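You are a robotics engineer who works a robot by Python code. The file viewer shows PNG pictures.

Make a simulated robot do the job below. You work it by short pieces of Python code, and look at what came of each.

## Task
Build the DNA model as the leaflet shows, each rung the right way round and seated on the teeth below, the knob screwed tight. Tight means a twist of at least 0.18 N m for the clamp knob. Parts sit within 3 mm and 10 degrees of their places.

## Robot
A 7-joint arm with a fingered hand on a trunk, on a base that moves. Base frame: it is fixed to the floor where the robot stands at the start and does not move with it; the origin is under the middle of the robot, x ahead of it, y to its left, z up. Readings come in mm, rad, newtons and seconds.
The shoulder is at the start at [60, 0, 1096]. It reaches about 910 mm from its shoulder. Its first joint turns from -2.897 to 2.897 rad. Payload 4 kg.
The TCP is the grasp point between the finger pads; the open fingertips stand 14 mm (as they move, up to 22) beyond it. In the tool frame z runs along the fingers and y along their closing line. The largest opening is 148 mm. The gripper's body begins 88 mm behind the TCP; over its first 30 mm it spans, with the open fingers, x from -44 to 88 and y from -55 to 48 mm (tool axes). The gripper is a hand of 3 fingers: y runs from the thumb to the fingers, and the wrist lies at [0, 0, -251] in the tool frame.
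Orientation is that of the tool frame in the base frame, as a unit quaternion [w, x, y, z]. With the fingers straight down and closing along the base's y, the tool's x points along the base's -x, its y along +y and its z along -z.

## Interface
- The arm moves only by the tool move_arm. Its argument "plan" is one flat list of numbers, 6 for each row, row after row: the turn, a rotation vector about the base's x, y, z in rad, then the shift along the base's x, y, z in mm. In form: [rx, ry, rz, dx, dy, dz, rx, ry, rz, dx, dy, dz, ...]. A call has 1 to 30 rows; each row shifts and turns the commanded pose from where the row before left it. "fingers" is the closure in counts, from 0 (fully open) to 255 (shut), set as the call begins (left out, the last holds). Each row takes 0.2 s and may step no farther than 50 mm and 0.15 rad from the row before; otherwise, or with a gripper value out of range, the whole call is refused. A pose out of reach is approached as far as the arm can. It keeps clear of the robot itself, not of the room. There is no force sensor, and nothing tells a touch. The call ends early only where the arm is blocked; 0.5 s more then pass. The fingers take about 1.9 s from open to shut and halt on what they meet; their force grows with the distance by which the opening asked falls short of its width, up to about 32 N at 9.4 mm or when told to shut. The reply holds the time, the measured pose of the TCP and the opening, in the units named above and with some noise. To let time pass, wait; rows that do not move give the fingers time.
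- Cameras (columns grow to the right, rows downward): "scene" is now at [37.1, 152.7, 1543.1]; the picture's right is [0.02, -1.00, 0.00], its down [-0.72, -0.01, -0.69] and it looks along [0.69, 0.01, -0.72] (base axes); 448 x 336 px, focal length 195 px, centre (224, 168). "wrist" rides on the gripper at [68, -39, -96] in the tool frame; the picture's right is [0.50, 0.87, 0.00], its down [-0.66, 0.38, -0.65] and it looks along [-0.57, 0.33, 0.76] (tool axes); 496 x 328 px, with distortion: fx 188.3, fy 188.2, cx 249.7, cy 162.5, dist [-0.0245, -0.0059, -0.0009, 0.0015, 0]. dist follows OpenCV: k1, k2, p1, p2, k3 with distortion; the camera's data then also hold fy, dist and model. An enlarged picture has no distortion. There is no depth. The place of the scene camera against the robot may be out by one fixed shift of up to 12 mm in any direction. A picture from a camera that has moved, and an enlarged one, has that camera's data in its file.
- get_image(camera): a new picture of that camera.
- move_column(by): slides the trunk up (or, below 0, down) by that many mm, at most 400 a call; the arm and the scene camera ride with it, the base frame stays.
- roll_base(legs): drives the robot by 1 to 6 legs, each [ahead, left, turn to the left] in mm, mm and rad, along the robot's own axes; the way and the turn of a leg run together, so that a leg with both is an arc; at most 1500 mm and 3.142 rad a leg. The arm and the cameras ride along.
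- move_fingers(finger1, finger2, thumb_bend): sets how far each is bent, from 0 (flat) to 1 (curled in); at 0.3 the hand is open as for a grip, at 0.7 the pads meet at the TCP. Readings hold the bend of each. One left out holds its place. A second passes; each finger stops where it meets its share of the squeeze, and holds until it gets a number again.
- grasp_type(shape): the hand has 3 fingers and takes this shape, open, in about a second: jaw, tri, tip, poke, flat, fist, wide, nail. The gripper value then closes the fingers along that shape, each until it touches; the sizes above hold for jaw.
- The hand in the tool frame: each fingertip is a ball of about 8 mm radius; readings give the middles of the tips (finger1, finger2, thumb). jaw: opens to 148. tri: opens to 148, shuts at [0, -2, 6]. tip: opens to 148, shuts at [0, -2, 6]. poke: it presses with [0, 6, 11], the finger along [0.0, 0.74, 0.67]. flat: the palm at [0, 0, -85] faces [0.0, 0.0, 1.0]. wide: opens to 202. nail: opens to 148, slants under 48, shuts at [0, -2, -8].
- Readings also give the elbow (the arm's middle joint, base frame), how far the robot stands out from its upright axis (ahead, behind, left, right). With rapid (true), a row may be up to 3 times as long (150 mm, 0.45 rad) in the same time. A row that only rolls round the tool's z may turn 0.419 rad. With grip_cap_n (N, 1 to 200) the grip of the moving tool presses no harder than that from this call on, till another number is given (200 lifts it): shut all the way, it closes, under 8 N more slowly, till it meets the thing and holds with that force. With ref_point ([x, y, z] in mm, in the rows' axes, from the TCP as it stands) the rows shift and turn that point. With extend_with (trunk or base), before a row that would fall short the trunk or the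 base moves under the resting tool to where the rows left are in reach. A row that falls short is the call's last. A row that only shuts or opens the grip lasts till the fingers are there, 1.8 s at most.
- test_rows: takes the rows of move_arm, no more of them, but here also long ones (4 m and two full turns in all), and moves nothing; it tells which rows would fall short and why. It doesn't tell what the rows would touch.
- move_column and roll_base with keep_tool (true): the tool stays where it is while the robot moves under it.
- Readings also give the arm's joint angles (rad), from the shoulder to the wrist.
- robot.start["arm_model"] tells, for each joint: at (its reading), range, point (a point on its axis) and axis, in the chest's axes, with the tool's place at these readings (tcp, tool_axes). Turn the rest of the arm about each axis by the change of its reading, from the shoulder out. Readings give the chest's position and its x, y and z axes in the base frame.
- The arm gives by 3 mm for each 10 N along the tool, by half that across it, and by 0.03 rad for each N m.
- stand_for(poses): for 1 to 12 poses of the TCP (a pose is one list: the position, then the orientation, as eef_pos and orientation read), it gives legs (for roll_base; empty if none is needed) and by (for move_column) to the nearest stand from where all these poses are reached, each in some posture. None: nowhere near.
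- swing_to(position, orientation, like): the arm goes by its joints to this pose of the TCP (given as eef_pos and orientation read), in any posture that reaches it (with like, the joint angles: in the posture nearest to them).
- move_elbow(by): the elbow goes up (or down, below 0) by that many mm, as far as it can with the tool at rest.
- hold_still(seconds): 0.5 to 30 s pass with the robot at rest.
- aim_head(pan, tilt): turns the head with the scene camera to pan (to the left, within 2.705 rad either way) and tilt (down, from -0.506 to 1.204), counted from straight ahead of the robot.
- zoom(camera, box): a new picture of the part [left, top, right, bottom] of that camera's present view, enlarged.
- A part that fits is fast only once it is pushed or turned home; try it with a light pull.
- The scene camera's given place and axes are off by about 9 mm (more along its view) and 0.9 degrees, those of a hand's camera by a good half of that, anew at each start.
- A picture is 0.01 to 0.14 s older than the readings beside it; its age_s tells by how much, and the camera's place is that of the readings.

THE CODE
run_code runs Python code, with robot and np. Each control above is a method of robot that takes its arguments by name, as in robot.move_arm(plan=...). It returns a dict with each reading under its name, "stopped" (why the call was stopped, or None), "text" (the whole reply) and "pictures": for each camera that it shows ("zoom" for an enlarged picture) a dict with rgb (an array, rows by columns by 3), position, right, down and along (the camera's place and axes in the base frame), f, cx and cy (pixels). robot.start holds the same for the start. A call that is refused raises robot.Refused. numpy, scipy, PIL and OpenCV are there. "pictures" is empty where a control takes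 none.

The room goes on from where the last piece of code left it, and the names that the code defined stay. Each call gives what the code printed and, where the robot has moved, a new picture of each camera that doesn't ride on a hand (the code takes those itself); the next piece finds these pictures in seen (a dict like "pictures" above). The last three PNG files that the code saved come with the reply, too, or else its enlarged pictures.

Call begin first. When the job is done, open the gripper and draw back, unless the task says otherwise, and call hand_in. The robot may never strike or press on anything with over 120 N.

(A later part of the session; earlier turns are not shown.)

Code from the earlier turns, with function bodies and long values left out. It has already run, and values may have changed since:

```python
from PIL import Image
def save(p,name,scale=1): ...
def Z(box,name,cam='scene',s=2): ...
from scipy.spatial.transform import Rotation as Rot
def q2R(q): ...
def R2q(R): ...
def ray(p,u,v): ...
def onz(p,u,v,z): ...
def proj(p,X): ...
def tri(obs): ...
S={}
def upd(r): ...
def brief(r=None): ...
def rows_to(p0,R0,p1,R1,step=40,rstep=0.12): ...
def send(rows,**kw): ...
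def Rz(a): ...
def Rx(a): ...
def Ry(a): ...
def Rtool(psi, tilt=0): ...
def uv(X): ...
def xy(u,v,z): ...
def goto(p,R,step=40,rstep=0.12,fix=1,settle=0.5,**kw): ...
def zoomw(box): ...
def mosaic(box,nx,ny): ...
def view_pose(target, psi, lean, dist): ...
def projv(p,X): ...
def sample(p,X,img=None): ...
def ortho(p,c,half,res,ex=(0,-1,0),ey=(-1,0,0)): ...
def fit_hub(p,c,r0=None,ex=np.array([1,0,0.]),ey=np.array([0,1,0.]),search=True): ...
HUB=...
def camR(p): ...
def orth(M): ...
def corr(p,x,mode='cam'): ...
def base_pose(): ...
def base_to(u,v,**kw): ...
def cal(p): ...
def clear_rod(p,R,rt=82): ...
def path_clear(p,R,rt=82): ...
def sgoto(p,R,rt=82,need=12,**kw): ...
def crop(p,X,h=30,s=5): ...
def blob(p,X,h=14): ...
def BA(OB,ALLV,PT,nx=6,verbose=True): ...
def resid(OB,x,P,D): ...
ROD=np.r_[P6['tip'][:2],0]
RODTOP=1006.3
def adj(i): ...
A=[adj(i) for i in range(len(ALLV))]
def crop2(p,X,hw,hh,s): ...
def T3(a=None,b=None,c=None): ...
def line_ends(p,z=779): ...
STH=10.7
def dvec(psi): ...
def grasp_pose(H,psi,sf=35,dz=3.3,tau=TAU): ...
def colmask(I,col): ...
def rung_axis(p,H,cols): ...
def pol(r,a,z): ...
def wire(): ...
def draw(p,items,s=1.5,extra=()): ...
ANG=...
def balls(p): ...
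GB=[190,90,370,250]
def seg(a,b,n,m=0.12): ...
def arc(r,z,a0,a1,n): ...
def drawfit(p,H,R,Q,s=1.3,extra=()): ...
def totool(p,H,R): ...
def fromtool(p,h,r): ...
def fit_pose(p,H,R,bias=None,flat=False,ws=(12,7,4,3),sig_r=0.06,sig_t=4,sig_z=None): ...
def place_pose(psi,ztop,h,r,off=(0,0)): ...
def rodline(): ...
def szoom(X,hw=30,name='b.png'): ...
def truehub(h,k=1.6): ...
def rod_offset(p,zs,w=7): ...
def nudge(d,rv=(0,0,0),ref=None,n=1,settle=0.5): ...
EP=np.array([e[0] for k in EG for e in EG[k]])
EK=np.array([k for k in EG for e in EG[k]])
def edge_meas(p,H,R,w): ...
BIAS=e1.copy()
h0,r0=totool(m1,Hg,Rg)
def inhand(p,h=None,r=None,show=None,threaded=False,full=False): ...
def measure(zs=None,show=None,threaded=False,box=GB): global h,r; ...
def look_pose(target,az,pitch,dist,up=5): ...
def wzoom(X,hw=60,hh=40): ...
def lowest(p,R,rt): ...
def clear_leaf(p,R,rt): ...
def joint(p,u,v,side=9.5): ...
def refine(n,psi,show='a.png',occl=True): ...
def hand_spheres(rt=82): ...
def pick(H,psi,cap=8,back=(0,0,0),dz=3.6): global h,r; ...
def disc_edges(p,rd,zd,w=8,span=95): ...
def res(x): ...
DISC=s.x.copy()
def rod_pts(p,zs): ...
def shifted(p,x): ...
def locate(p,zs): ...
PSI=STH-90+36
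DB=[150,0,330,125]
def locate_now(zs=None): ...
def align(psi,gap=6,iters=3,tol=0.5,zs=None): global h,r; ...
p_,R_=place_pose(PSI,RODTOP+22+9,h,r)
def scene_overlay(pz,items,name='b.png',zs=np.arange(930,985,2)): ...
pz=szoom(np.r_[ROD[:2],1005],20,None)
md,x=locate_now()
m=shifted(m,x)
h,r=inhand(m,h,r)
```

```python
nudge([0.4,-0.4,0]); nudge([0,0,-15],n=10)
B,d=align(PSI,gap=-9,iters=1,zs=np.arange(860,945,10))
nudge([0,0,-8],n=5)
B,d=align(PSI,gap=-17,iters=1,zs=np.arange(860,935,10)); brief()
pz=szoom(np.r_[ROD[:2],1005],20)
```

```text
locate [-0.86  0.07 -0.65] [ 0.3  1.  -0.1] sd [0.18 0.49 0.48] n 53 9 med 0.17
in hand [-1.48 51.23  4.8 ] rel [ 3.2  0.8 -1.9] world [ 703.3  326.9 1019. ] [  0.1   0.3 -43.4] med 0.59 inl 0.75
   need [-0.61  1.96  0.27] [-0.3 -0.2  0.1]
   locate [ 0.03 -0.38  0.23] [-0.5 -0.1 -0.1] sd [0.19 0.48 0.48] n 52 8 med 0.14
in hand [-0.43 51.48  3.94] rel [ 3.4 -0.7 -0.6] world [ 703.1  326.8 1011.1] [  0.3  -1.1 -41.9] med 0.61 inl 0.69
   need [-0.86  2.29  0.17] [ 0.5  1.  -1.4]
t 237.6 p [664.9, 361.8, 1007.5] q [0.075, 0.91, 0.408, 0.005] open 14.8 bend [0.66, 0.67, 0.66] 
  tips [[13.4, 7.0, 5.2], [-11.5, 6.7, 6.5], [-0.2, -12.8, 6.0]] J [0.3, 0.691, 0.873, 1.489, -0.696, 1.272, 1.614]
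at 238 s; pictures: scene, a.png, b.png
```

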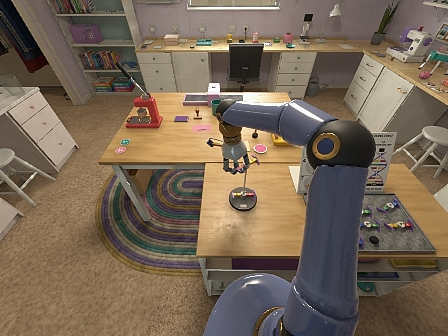

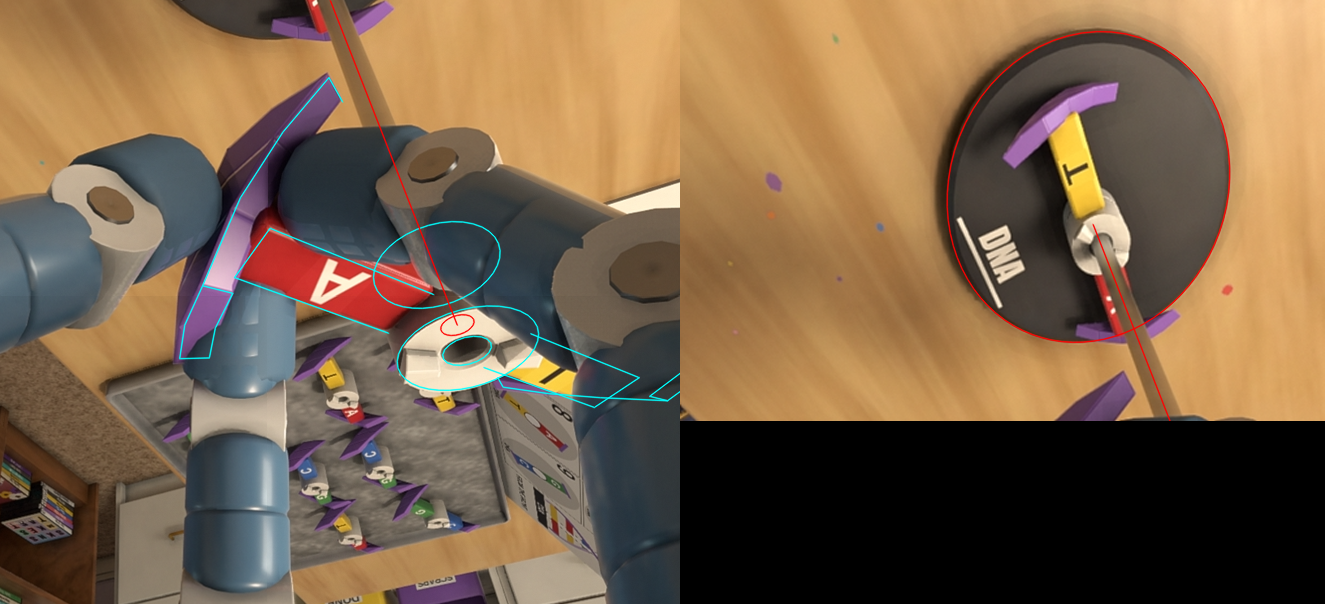

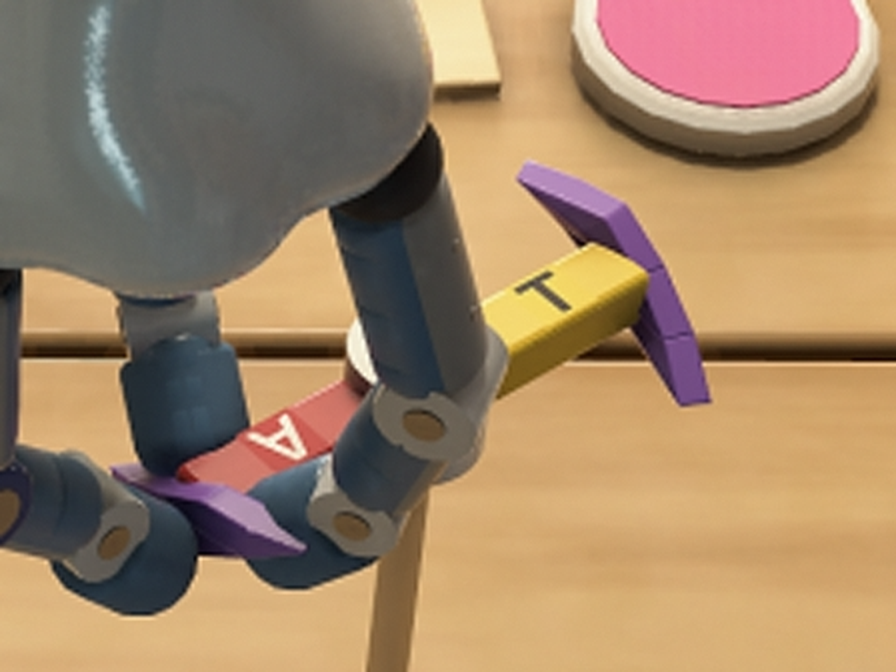

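```python
KB=-2.4
def th(h): return truehub(h,KB)
def measure(show=None,threaded=False):
    global h,r
    m=cal(mosaic(GB,2,2)); h,r=inhand(m,h,r,threaded=threaded); H,R=fromtool(m,th(h),r); B=H-22*R[:,2]; off=B-np.r_[ROD[:2],B[2]]
    print('   bottom z %.1f off %s'%(B[2],off[:2].round(2)),S['r']['fingertips'])
    if show: Image.fromarray(draw(m,[fromtool(m,h,r)],1.3,rodline())).save(show)
    return off,B,R,m
def slide(k,psi,zb):
    seat=790+22*(k-1); goal=seat+7; n=int(max(1,np.ceil((zb-goal)/45))); dz=(goal-zb)/n
    for i in range(n):
        r_=nudge([0,0,dz],n=int(max(2,np.ceil(abs(dz)/4))))
        off,B,R,m=measure(threaded=True,show='a.png'); e=Rot.from_matrix(R).as_euler('xyz',degrees=True)
        if r_.get('stopped') or abs(e[1])>4.5 or np.linalg.norm(off)>3.5 or abs(B[2]-(zb+dz*(i+1)))>4: print('CHECK'); return None
    return B,e
res_=slide(2,PSI,RODTOP-17+1.2)
pz=szoom(np.r_[ROD[:2],830],30)
```

```text
in hand [-0.97 51.32  3.61] rel [ 2.3  3.7 -3.5] world [702.9 328.4 976.8] [ -0.9   2.8 -45.1] med 2.11 inl 0.38
   bottom z 956.1 off [-1.3   1.92] [[13.8, 9.2, 3.5], [-11.7, 7.6, 3.8], [0.1, -11.6, 3.6]]
CHECK
at 241 s; pictures: scene, a.png, b.png
```

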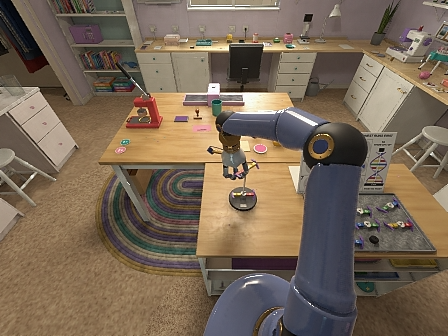

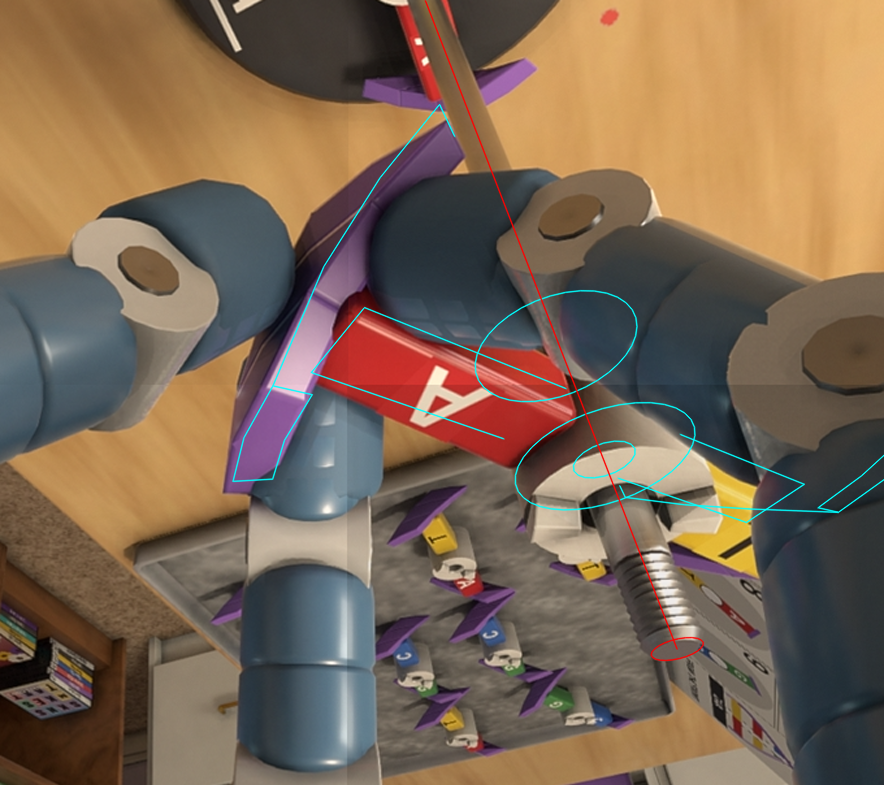

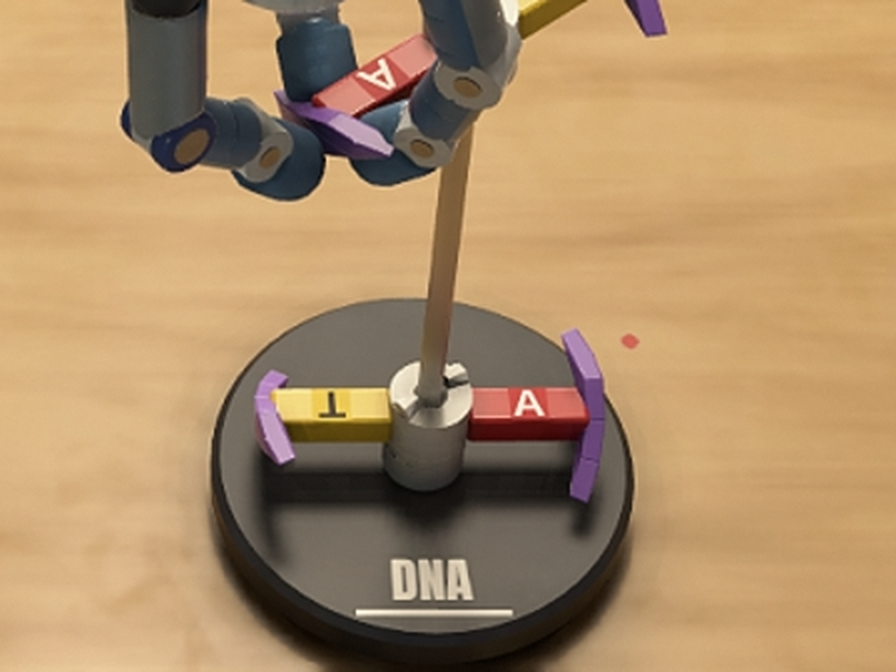

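```python
def inhand_wide(p,h,r,threaded=True,show=None):
    b=BIAS.copy()
    if threaded: b[EK=='bore']=np.nan; b[(EK=='rim')&(EP[:,0]>-3)&(EP[:,1]<0)]=np.nan
    best=None
    for pit in (0,-4,-8,-12):
      for dz in (0,3,6):
        H,R=fromtool(p,h,r); piv=H-42*R[:,0]-8*R[:,2]; dR=Rot.from_rotvec(np.radians(pit)*R[:,1]).as_matrix(); H=piv+dR@(H-piv)+[0,0,dz]; R=dR@R
        H,R,e,Q,sd=fit_pose(p,H,R,bias=b,ws=(16,11,8),sig_t=3,sig_r=0.05); e=e-b; ok=np.isfinite(e); sc=np.mean(np.abs(e[ok])<1.2)
        if best is None or sc>best[0]: best=(sc,H,R,e,Q)
    sc,H,R,e,Q=best; h,r=totool(p,H,R)
    print('wide',h.round(2),'rel',Rot.from_matrix(r0.T@r).as_euler('xyz',degrees=True).round(1),'world',H.round(1),Rot.from_matrix(R).as_euler('xyz',degrees=True).round(1),'inl %.2f'%sc)
    if show: Image.fromarray(drawfit(p,H,R,Q)).save(show)
    return h,r
hk,rk=np.array([-0.43,51.48,3.94]),r0@Rot.from_euler('xyz',[3.4,-0.7,-0.6],degrees=True).as_matrix()
brief(); m=cal(mosaic(GB,2,2)); md,x=locate_now(np.arange(850,900,10)); m=shifted(m,x)
hw,rw=inhand_wide(m,hk,rk,show='a.png'); print('off',fromtool(m,th(hw),rw)[0]-ROD)
pz=szoom(np.r_[ROD[:2],975],22)
```

```text
t 240.6 p [665.2, 363.2, 972.7] q [0.079, 0.91, 0.408, 0.005] open 15.7 bend [0.67, 0.68, 0.67] 
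  tips [[13.8, 9.2, 3.5], [-11.7, 7.6, 3.8], [0.1, -11.6, 3.6]] J [0.288, 0.744, 0.853, 1.529, -0.75, 1.21, 1.663]
   locate [ 0.14 -0.5  -0.67] [-0.3 -1.  -0.1] sd [0.21 0.45 0.4 ] n 52 5 med 0.13
wide [-1.43 52.19 -4.01] rel [ 3.6 -4.2 -2.2] world [702.8 328.  983.8] [  0.3  -5.2 -43.3] inl 0.67
off [ -0.402   1.129 984.984]
at 241 s; pictures: a.png, b.png
```

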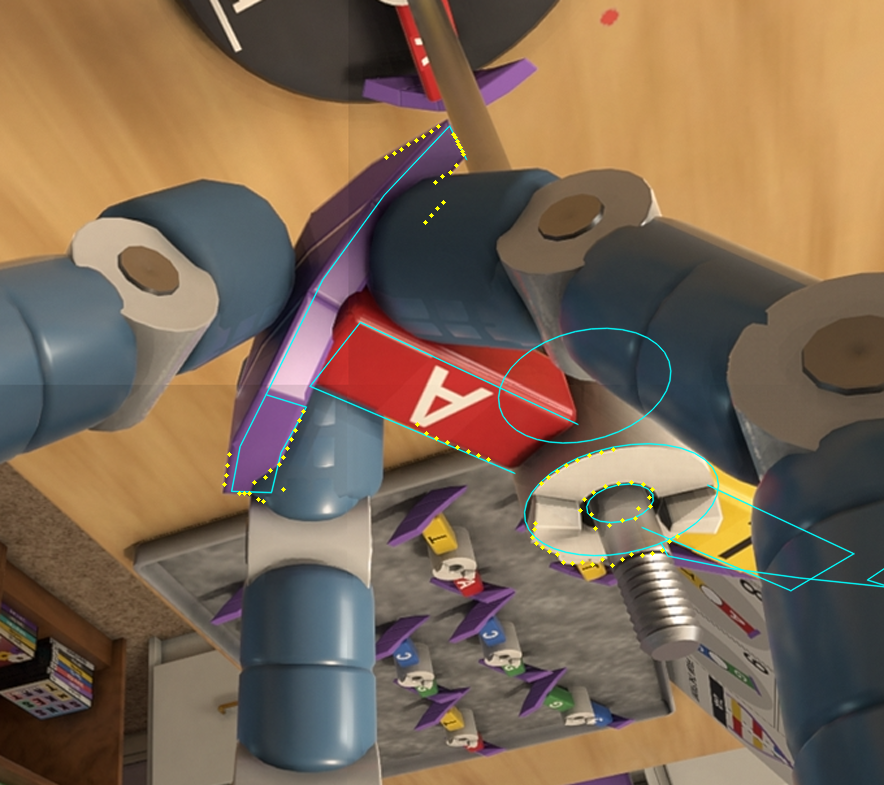

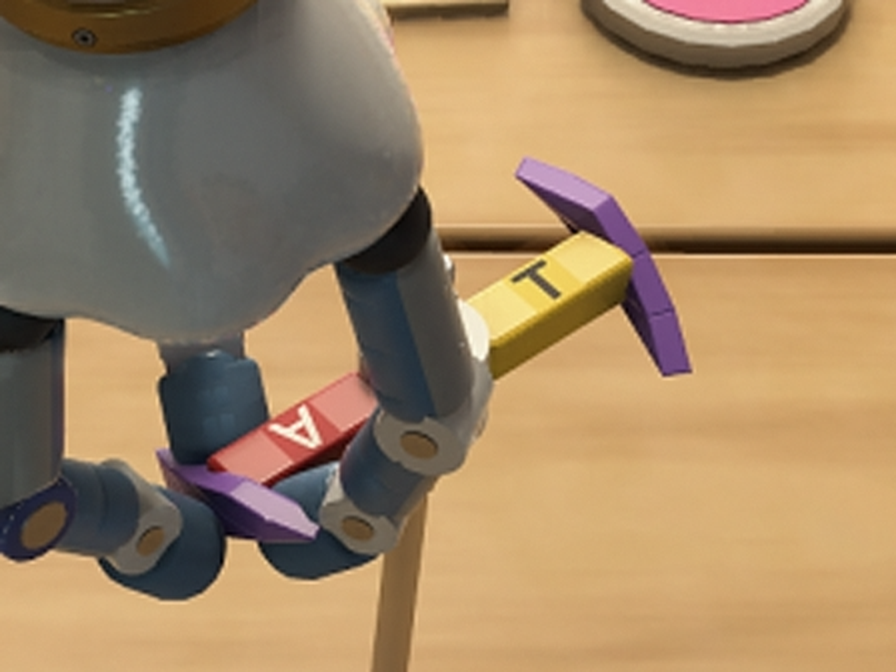

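```python
nudge([0,0,13],n=6); brief()
m=cal(mosaic(GB,2,2)); md,x=locate_now(np.arange(850,900,10)); m=shifted(m,x)
hw,rw=inhand_wide(m,hk,rk,show='a.png'); print('off',fromtool(m,th(hw),rw)[0]-ROD)
```

```text
t 242.6 p [667.4, 364.4, 977.8] q [0.076, 0.91, 0.407, 0.001] open 14.9 bend [0.66, 0.68, 0.67] 
  tips [[13.4, 8.9, 4.7], [-11.7, 7.6, 3.8], [0.2, -11.7, 4.8]] J [0.29, 0.737, 0.857, 1.515, -0.733, 1.227, 1.648]
   locate [-1.62 -0.95  0.45] [-0.4 -1.3 -0.4] sd [0.21 0.46 0.39] n 53 5 med 0.13
wide [-1.73 52.35  1.76] rel [ 1.5 -1.  -2.9] world [703.5 327.5 984. ] [ -2.   -1.5 -44.4] inl 0.63
off [  0.359   0.593 985.206]
at 243 s; pictures: scene, a.png
```

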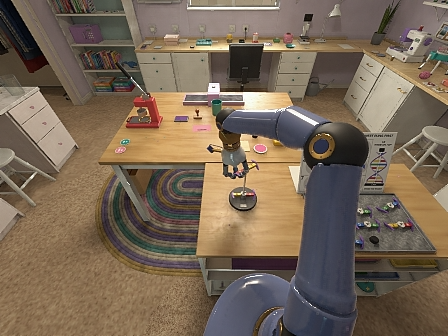

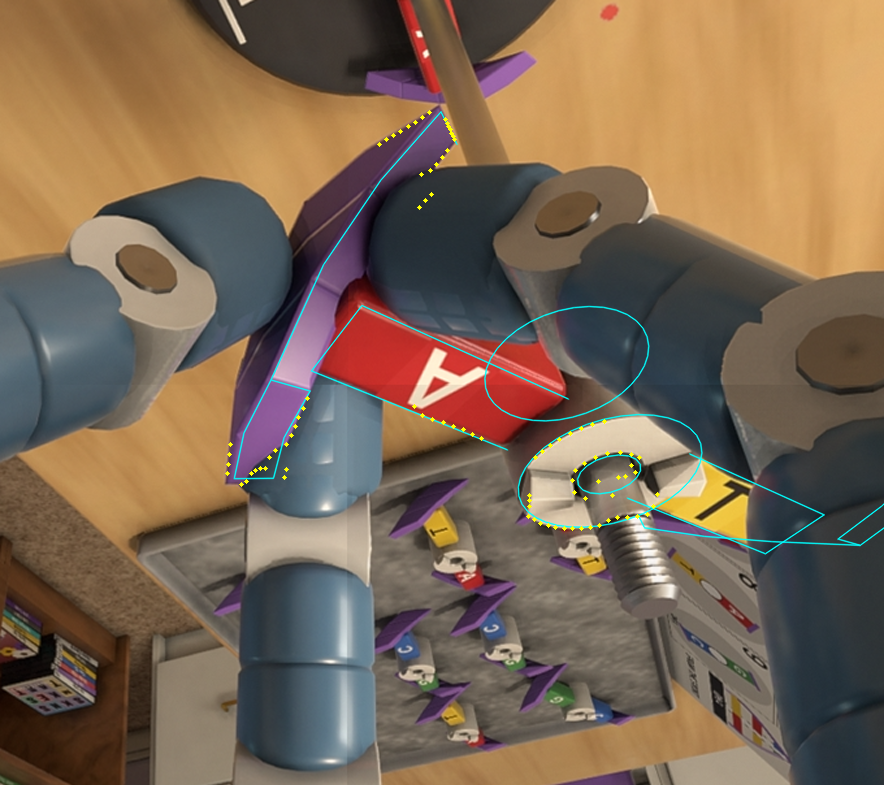

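```python
def tstate(show=None):
    global h,r
    m=cal(mosaic(GB,2,2)); b=BIAS.copy(); b[EK=='bore']=np.nan; b[(EK=='rim')&(EP[:,0]>2)&(EP[:,1]<0)]=np.nan
    if h[1]>49.3: b[EK=='topend']=np.nan; b[(EK=='topin')&(EP[:,1]<-14)]=np.nan; b[(EK=='lowin')&(EP[:,1]<18.5)]=np.nan
    best=None
    for pit in (0,-3):
        H,R=fromtool(m,h,r); piv=H-42*R[:,0]-8*R[:,2]; dR=Rot.from_rotvec(np.radians(pit)*R[:,1]).as_matrix(); H=piv+dR@(H-piv); R=dR@R
        H,R,e,Q,sd=fit_pose(m,H,R,bias=b,ws=(16,10,8),sig_t=2,sig_r=0.03); e=e-b; sc=np.mean(np.abs(e[np.isfinite(e)])<1.2)
        if best is None or sc>best[0]: best=(sc,H,R,Q)
    sc,H,R,Q=best; h,r=totool(m,H,R); Ht=fromtool(m,th(h),r)[0]; e=Rot.from_matrix(R).as_euler('xyz',degrees=True)
    if show: Image.fromarray(drawfit(m,H,R,Q)).save(show)
    return Ht,R,e,sc
def creep(goal,psi,step=9,maxn=30,pit=1.0):
    Ht,R,e,sc=tstate(); zc=S['p'][2]; hz0=h[2]; offs=[]
    for i in range(maxn):
        zb=Ht[2]-22
        if zb-goal<1.5: break
        dz=-min(step,zb-goal); rv=np.zeros(3)
        if e[1]<pit-0.9: rv+=np.radians(min(1.5,pit-e[1]))*R[:,1]*(1 if tilt_now()>5.5 else 0)
        if e[1]>pit+1.5: rv+=np.radians(-0.7)*R[:,1]
        if abs(e[0])>1.8: rv+=np.radians(-0.3*e[0])*R[:,0]
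        z0=Ht[2]; rows=([list(rv)+[0,0,0]] if rv.any() else [])+[[0,0,0,0,0,dz/3]]*3
        r_=send(rows,ref_point=[float(x) for x in (np.r_[ROD[:2],Ht[2]-11]-S['p'])]); upd(robot.hold_still(seconds=0.5)); zc+=dz
        Ht,R,e,sc=tstate('a.png'); lag=Ht[2]-(z0+dz)
        print('zb %.1f lag %.1f h %s rpy %s off %s inl %.2f tilt %.1f'%(Ht[2]-22,lag,h.round(1),e.round(1),(Ht-ROD)[:2].round(1),sc,tilt_now()))
        if r_.get('stopped') or lag>3 or e[1]<-3: print('BINDING'); return None
    return Ht,e
def tilt_now(): return np.degrees(np.arcsin(S['R'][2,1]))
h,r=hw,rw
res_=creep(812+7,PSI,maxn=8)
```

```text
zb 955.8 lag 2.2 h [-1.2 52.   0.9] rpy [ -1.3  -1.5 -43.8] off [0.2 1.1] inl 0.76 tilt 6.7
zb 947.7 lag 0.9 h [-1.1 52.   0.2] rpy [ -1.4  -0.6 -43.6] off [0.8 1.7] inl 0.82 tilt 5.1
zb 937.9 lag -0.8 h [-1.6 52.1  0.9] rpy [ -1.2   0.2 -44. ] off [1.6 1.2] inl 0.80 tilt 5.1
zb 930.1 lag 1.1 h [-1.2 52.   0.1] rpy [ -1.1  -0.8 -43.4] off [0.8 1.5] inl 0.82 tilt 5.1
zb 919.8 lag -1.3 h [-1.1 52.   0.2] rpy [ -1.2  -0.8 -43.4] off [1.5 0.4] inl 0.86 tilt 5.1
zb 911.5 lag 0.7 h [-0.8 51.9 -0.1] rpy [ -1.1  -0.9 -43. ] off [-0.3  0.9] inl 0.86 tilt 5.1
zb 904.5 lag 2.0 h [-2.4 52.2 -0.4] rpy [ -0.1  -1.5 -44.3] off [-0.3  1.2] inl 0.88 tilt 5.1
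zb 896.1 lag 0.6 h [-1.1 51.9 -0.7] rpy [  0.   -1.6 -42.6] off [-0.3  0.2] inl 0.88 tilt 5.1
at 255 s; pictures: scene, a.png
```

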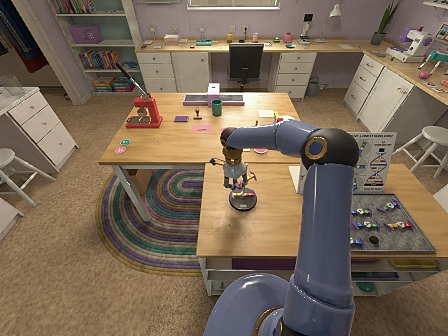

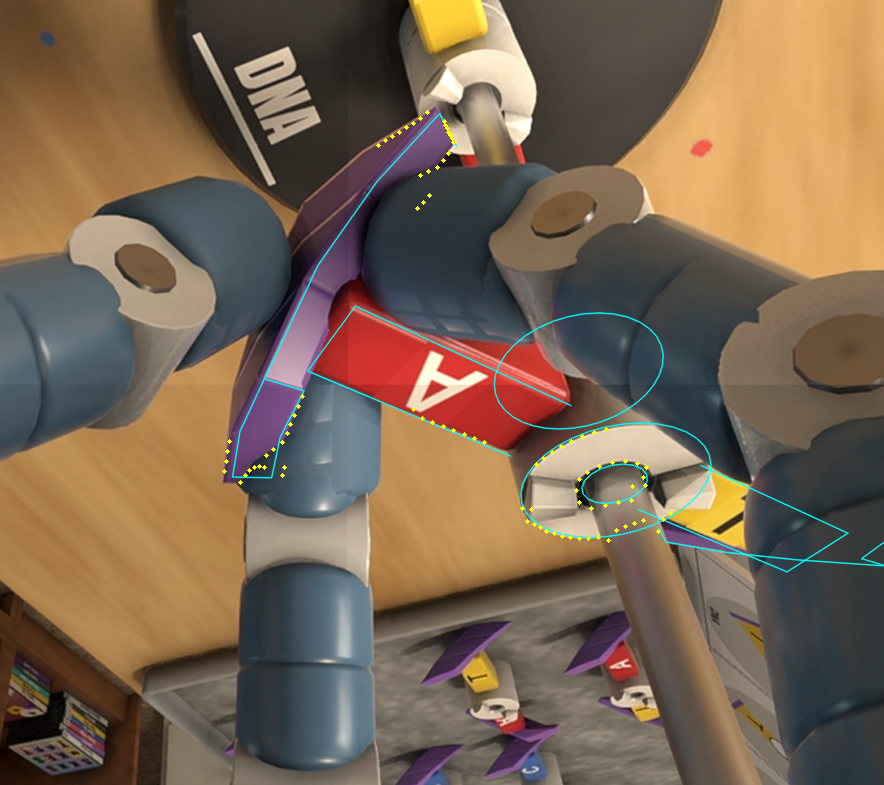

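```python
nudge(0.8*dvec(PSI)+[0,0,1.0]); Ht,R,e,sc=tstate(); print(Ht-ROD,h,e,S['r']['fingertips'])
res_=creep(812+7,PSI,maxn=10)
```

```text
[ -0.104   0.169 917.813] [-1.33  51.896 -0.084] [  0.04   -0.977 -42.951] [[12.7, 7.5, 5.1], [-10.8, 6.2, 5.5], [0.2, -11.7, 4.8]]
zb 884.3 lag -2.5 h [-2.  51.8  0.7] rpy [ -0.1  -0.1 -43.7] off [ 1.5 -0. ] inl 0.84 tilt 5.1
zb 875.9 lag 0.6 h [-1.7 51.6  0.5] rpy [ -0.4  -0.4 -43.6] off [0.4 0.7] inl 0.88 tilt 5.1
zb 867.8 lag 0.9 h [-1.8 51.7  0.8] rpy [ -0.5   0.  -43.9] off [0.4 0.9] inl 0.88 tilt 5.0
zb 857.8 lag -0.9 h [-1.4 51.7  0.1] rpy [ -0.6  -0.9 -43.3] off [-0.1 -0.2] inl 0.88 tilt 5.3
zb 849.5 lag 0.6 h [-1.7 51.7  0.8] rpy [ -0.3   0.1 -43.4] off [0.7 0.2] inl 0.84 tilt 5.0
zb 839.9 lag -0.6 h [-1.4 51.7  0.7] rpy [ -0.5  -0.2 -43.2] off [ 1.4 -1.6] inl 0.86 tilt 5.1
zb 830.5 lag -0.4 h [-1.4 51.7  0.5] rpy [ -0.4  -0.6 -43.2] off [0.7 0.5] inl 0.88 tilt 5.3
zb 823.9 lag 2.4 h [-0.9 51.5 -0.6] rpy [ -0.5  -1.2 -42.9] off [0.7 1.1] inl 0.75 tilt 5.3
zb 820.0 lag 1.0 h [-1.  51.4 -0.7] rpy [ -0.7  -0.8 -43.3] off [-1.  2.] inl 0.75 tilt 5.3
at 269 s; pictures: scene, a.png
```

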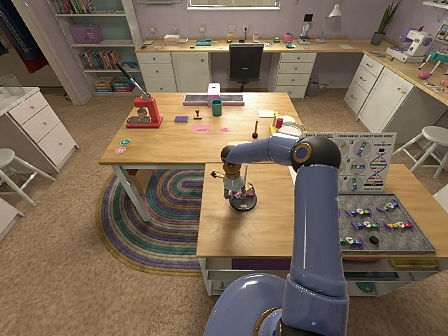

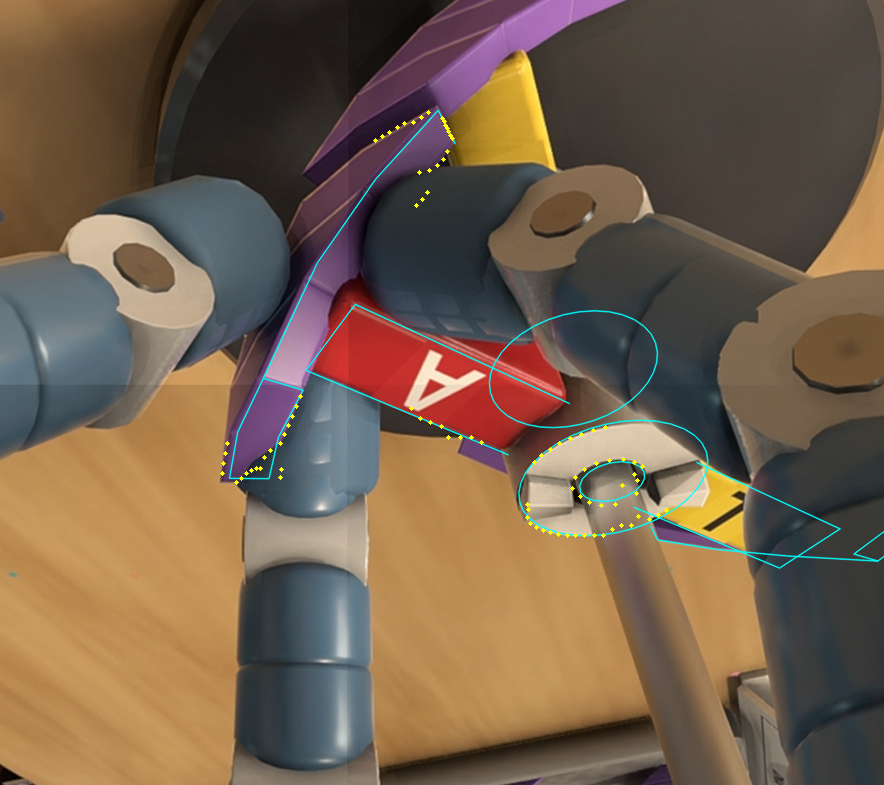

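```python
def seat(k,psi):
    Ht,R,e,sc=tstate(); zb=Ht[2]-22; st=790+22*(k-1); print('zb',zb,e)
    dy=(psi-e[2]+180)%360-180
    if abs(dy)>1.2: nudge([0,0,0],[0,0,np.radians(dy)],ref=np.r_[ROD[:2],S['p'][2]]-S['p'],n=2)
    nudge([0,0,st+0.7-zb],n=6); Ht,R,e,sc=tstate(); print('zb',Ht[2]-22,'seat',st,e,h)
    return Ht[2]-22-st
def release(k,psi):
    upd(robot.move_arm(plan=[0]*12,fingers=195)); upd(robot.hold_still(seconds=0.8)); print(S['r']['opening'],S['r']['fingertips'])
    nudge(min(3.5,max(1,h[1]-46.5))*dvec(psi),n=2)
    m=cal(mosaic(GB,2,2)); Hs=np.r_[ROD[:2],790+22*k]
    Image.fromarray(draw(m,[(Hs,Rz(np.radians(psi)))],1.3,balls(m))).save('a.png')
print(seat(2,PSI)); release(2,PSI); print(clear_rod(S['p'],S['R'],25))
pz=szoom(np.r_[ROD[:2],830],30)
```

```text
zb 819.6892800538021 [ -0.592  -0.83  -43.528]
zb 813.0118401949467 seat 812 [ -0.313  -2.053 -43.221] [-1.357 51.387 -1.212]
1.0118401949466715
33.8 [[21.7, 11.9, 5.9], [-22.5, 13.7, 6.3], [0.3, -24.7, 6.5]]
2.417092300452925
at 274 s; pictures: scene, a.png, b.png
```

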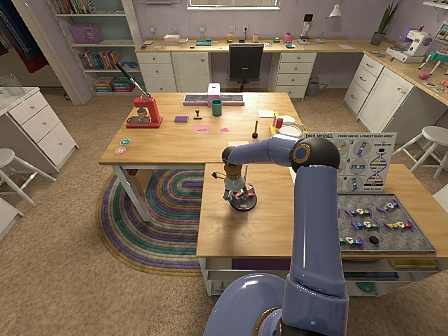

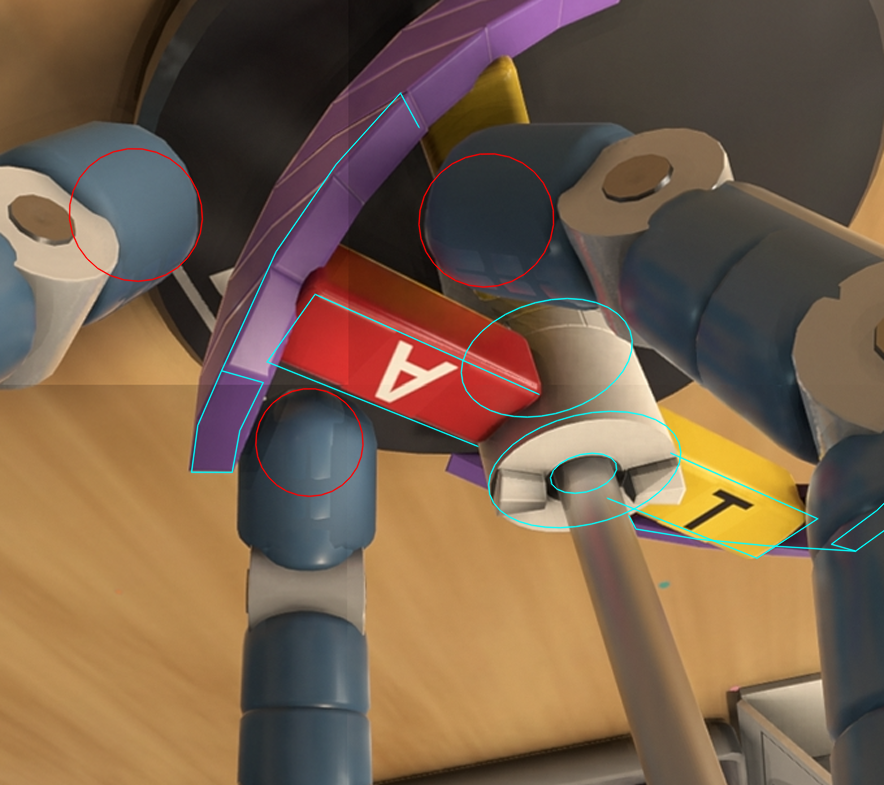

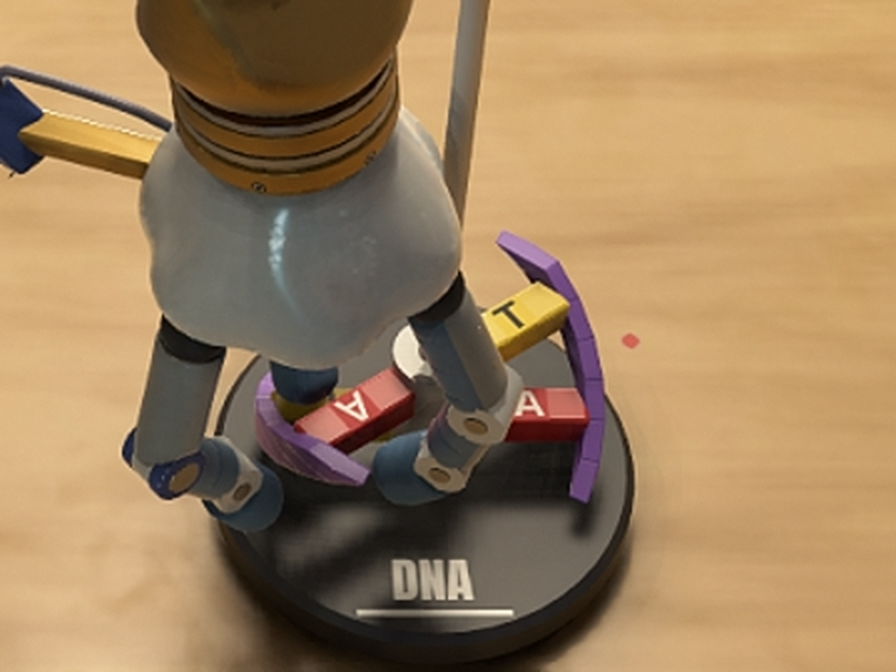

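```python
def retreat(psi):
    nudge([0,0,12],n=4,settle=0.5); send([[0,0,0,0,0,7]]*3+[list(np.r_[0,0,0,(-45*dvec(psi)+[0,0,20])/4])]*4); upd(robot.hold_still(seconds=0.5))
def inspect(k,az=None,name='b.png',pitch=32,dist=250,wire=True):
    az=STH+15 if az is None else az
    tg=np.r_[ROD[:2],790+22*k-20]; p_,R_=look_pose(tg,az,pitch,dist,up=24)
    if path_clear(p_,R_,25)<12: sgoto(xy(610,190,p_[2]+20),Rtool(40,0),rt=25,fix=0)
    sgoto(p_,R_,rt=25,fix=0)
    m=wzoom(tg,70,46); I=draw(m,[(np.r_[ROD[:2],790+22*k],Rz(np.radians(STH-90+36*(k-1))))] if wire else [],2); Image.fromarray(I[::-1,::-1]).save(name); return m
retreat(PSI); brief()
p_,R_=look_pose(np.r_[ROD[:2],814],STH+15,32,250,up=24); print(uv(p_),clear_rod(p_,R_,25),lowest(p_,R_,25),uv(p_+R_@[0,0,-251]))
sgoto(xy(600,190,930),Rtool(10,0),rt=25,fix=0)
pz=szoom(np.r_[ROD[:2],830],30)
goto(xy(570,130,930),Rtool(70,0),fix=0)
base_to(160,-230)
psi=ANG['GC4']+180; p_,R_=grasp_pose(HUB['GC4'],psi); print(uv(p_))
goto(p_+[0,0,100],R_,fix=0); goto(p_+[0,0,24],R_,step=20,fix=0); brief()
H,psi,m=refine('GC4',psi)
```

```text
t 277.9 p [634.9, 390.0, 881.4] q [0.051, 0.911, 0.409, -0.001] open 33.8 bend [0.61, 0.61, 0.61] 
  tips [[21.7, 11.9, 5.9], [-22.5, 13.7, 6.3], [0.3, -24.7, 6.5]] J [0.22, 0.85, 0.778, 1.656, -0.808, 1.002, 1.799]
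[656.177 171.532 926.908] 58.400939559459914 905.659748566899 [ 496.633  128.182 1115.767]
base [ 154.561 -222.39  1095.4  ] 9.369074186264607
[ 536.253 -264.252  782.436]
t 289.7 p [576.4, -161.6, 806.5] q [-0.001, -0.022, 0.997, 0.07] open 33.8 bend [0.61, 0.61, 0.61] 
  tips [[21.7, 11.9, 5.9], [-22.5, 13.7, 6.3], [0.3, -24.7, 6.5]] J [1.206, 1.119, 1.173, 2.327, -1.393, 0.859, -0.504]
refine [ 0.449  1.504 -0.001] yaw 92.59 med 0.99
at 290 s; pictures: scene, b.png, a.png
```

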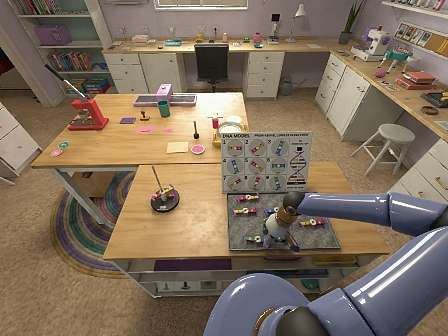

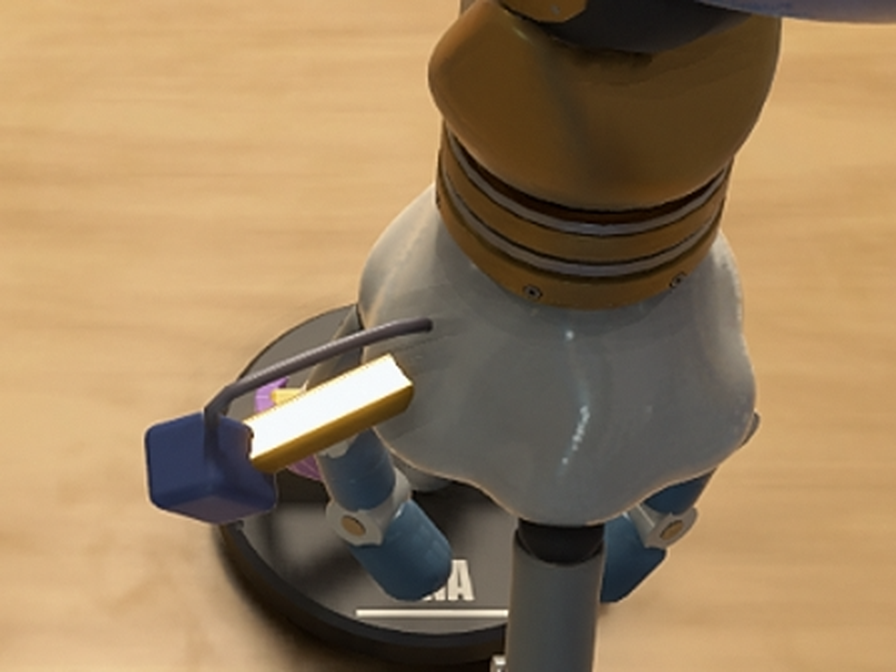

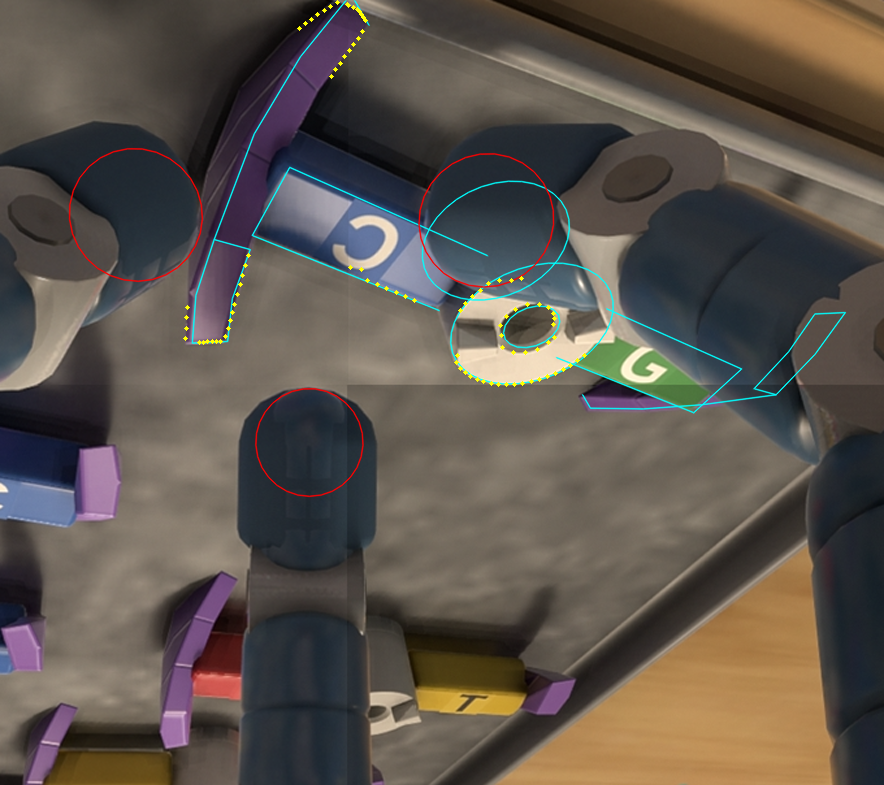

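```python
K0=xy(548,-325,780)
CK=[crop(A[i],K0,60,3) for i in (0,1,2,3,5,6)]
I=np.vstack([np.hstack([c[0] for c in CK[:3]]),np.hstack([c[0] for c in CK[3:]])]); I=(255*(I/255.)**0.55).astype(np.uint8); Image.fromarray(I).save('a.png'); print([c[1] for c in CK]); print(S['r']['elbow'])
```

```text
[(131, 273), (216, 173), (350, 167), (136, 388), (144, 287), (144, 272)]
[435.7, -430.6, 1232.5]
at 290 s; pictures: a.png
```

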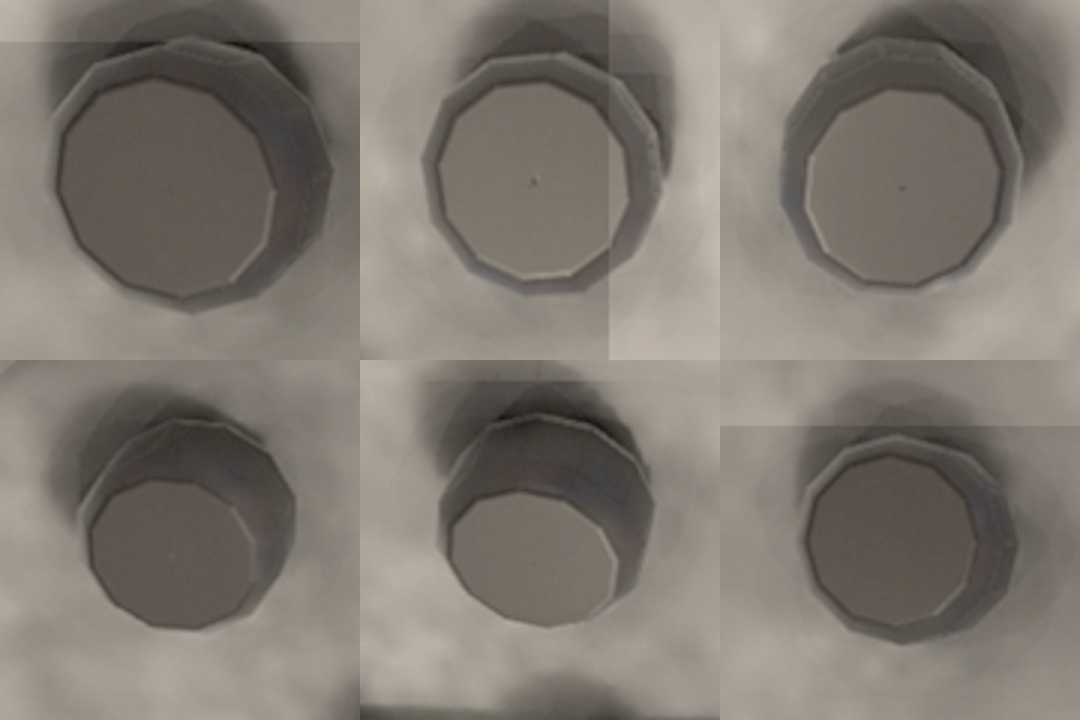

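```python
ids=(0,1,2,3,5,6); pts=[(165,187),(534-360,181),(902-720,188),(171,556-360),(533-360,561-360),(891-720,541-360)]
KT,e=tri([(A[i],c[1][0]+a/3,c[1][1]+b/3) for i,c,(a,b) in zip(ids,CK,pts)]); print(KT,uv(KT),e)
print('top r',np.linalg.norm(onz(A[0],CK[0][1][0]+57/3,CK[0][1][1]+187/3,KT[2])-KT))
for z in (764,768,772):
    X=onz(A[0],CK[0][1][0]+331/3,CK[0][1][1]+172/3,z); X2=onz(A[5],CK[4][1][0]+(540-360)/3,CK[4][1][1]+(414-360)/3,z); print(z,np.linalg.norm((X-KT)[:2]),np.linalg.norm((X2-KT)[:2]))
p_,R_=grasp_pose(H,psi,dz=3.6)
for rt in (25,22):
  for t in np.linspace(0,1,5):
    c=p_+R_@np.array([0,-rt-17*t,6-18*t]); d=np.linalg.norm((c-KT)[:2]); print(rt,t,uv(c),round(np.hypot(max(0,d-13),max(0,c[2]-KT[2]))-(8+2.5*t),1))
```

```text
[ 598.308 -220.08   784.521] [ 548.183 -325.428  784.521] [0.16, 0.13, 0.21, 0.04, 0.04, 0.08]
top r 12.778554639158015
764 14.568109312704863 13.352110432893914
768 15.533676199788866 15.75339660709043
772 16.523509792317864 18.26281019635127
25 0.0 [ 533.752 -286.56   773.314] 20.5
25 0.25 [ 533.087 -291.349  777.179] 15.6
25 0.5 [ 532.422 -296.138  781.044] 11.0
25 0.75 [ 531.757 -300.927  784.908] 6.6
25 1.0 [ 531.092 -305.716  788.773] 3.3
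22 0.0 [ 534.16  -283.617  773.732] 23.1
22 0.25 [ 533.495 -288.406  777.596] 18.2
22 0.5 [ 532.83  -293.195  781.461] 13.5
22 0.75 [ 532.165 -297.984  785.326] 8.9
22 1.0 [ 531.5   -302.773  789.191] 5.3
at 290 s; pictures: none, as the robot has not moved
```

```python
pick(H,psi,cap=7)
def carry(psi,vb=135):
    U=uv(S['p']); c,_=base_pose(); vb0=uv(c)[1]
    goto(xy(min(U[0],620),U[1],max(900,U[2])),S['R'],fix=0,step=30)
    y0=np.degrees(np.arctan2(S['R'][1,1],S['R'][0,1]))
    goto(xy(590,vb0+20,1070),Rtool((y0+psi)/2,8),fix=0,step=30); goto(xy(590,vb0+20,1070),Rtool(psi,8),fix=0,step=30)
    print('elbow',S['r']['elbow'])
    base_to(160,vb)
PSI=STH-90+72
carry(PSI)
r_=upd(robot.move_elbow(by=80)); print(r_['elbow'],r_['eef_pos'])
off,B,R,m=measure(show='b.png')
```

```text
at grasp [ 0.148 -0.804 -1.035]
18.2 [[12.3, 6.8, 4.9], [-13.4, 7.7, 5.0], [0.3, -15.7, 5.4]]
t 297.4 p [575.3, -161.2, 840.2] q [-0.001, -0.022, 0.997, 0.07] open 18.2 bend [0.67, 0.66, 0.65] 
  tips [[12.3, 6.8, 4.9], [-13.4, 7.7, 5.0], [0.3, -15.7, 5.4]] J [1.257, 1.061, 1.278, 2.34, -1.278, 0.902, -0.553]
in hand [-0.88 46.95  2.54] rel [1.1 0.1 0.7] world [ 574.1 -114.4  844.2] [ 0.9 -0.2 93.7] med 0.26 inl 0.85
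elbow [320.4, -242.1, 1422.7]
base [ 157.195  128.2   1095.9  ] 9.98507941289971
[246.6, 127.0, 1427.5] [555.9, 259.9, 1068.9]
in hand [ 0.29 48.05  2.54] rel [-0.7  0.9  1.2] world [ 603.6  254.7 1073. ] [-0.9  0.8 -4.9] med 0.50 inl 0.78
   bottom z 1052.3 off [-100.94  -73.32] [[12.3, 6.8, 4.9], [-13.0, 8.0, 5.9], [0.3, -14.9, 5.0]]
at 308 s; pictures: scene, a.png, b.png
```

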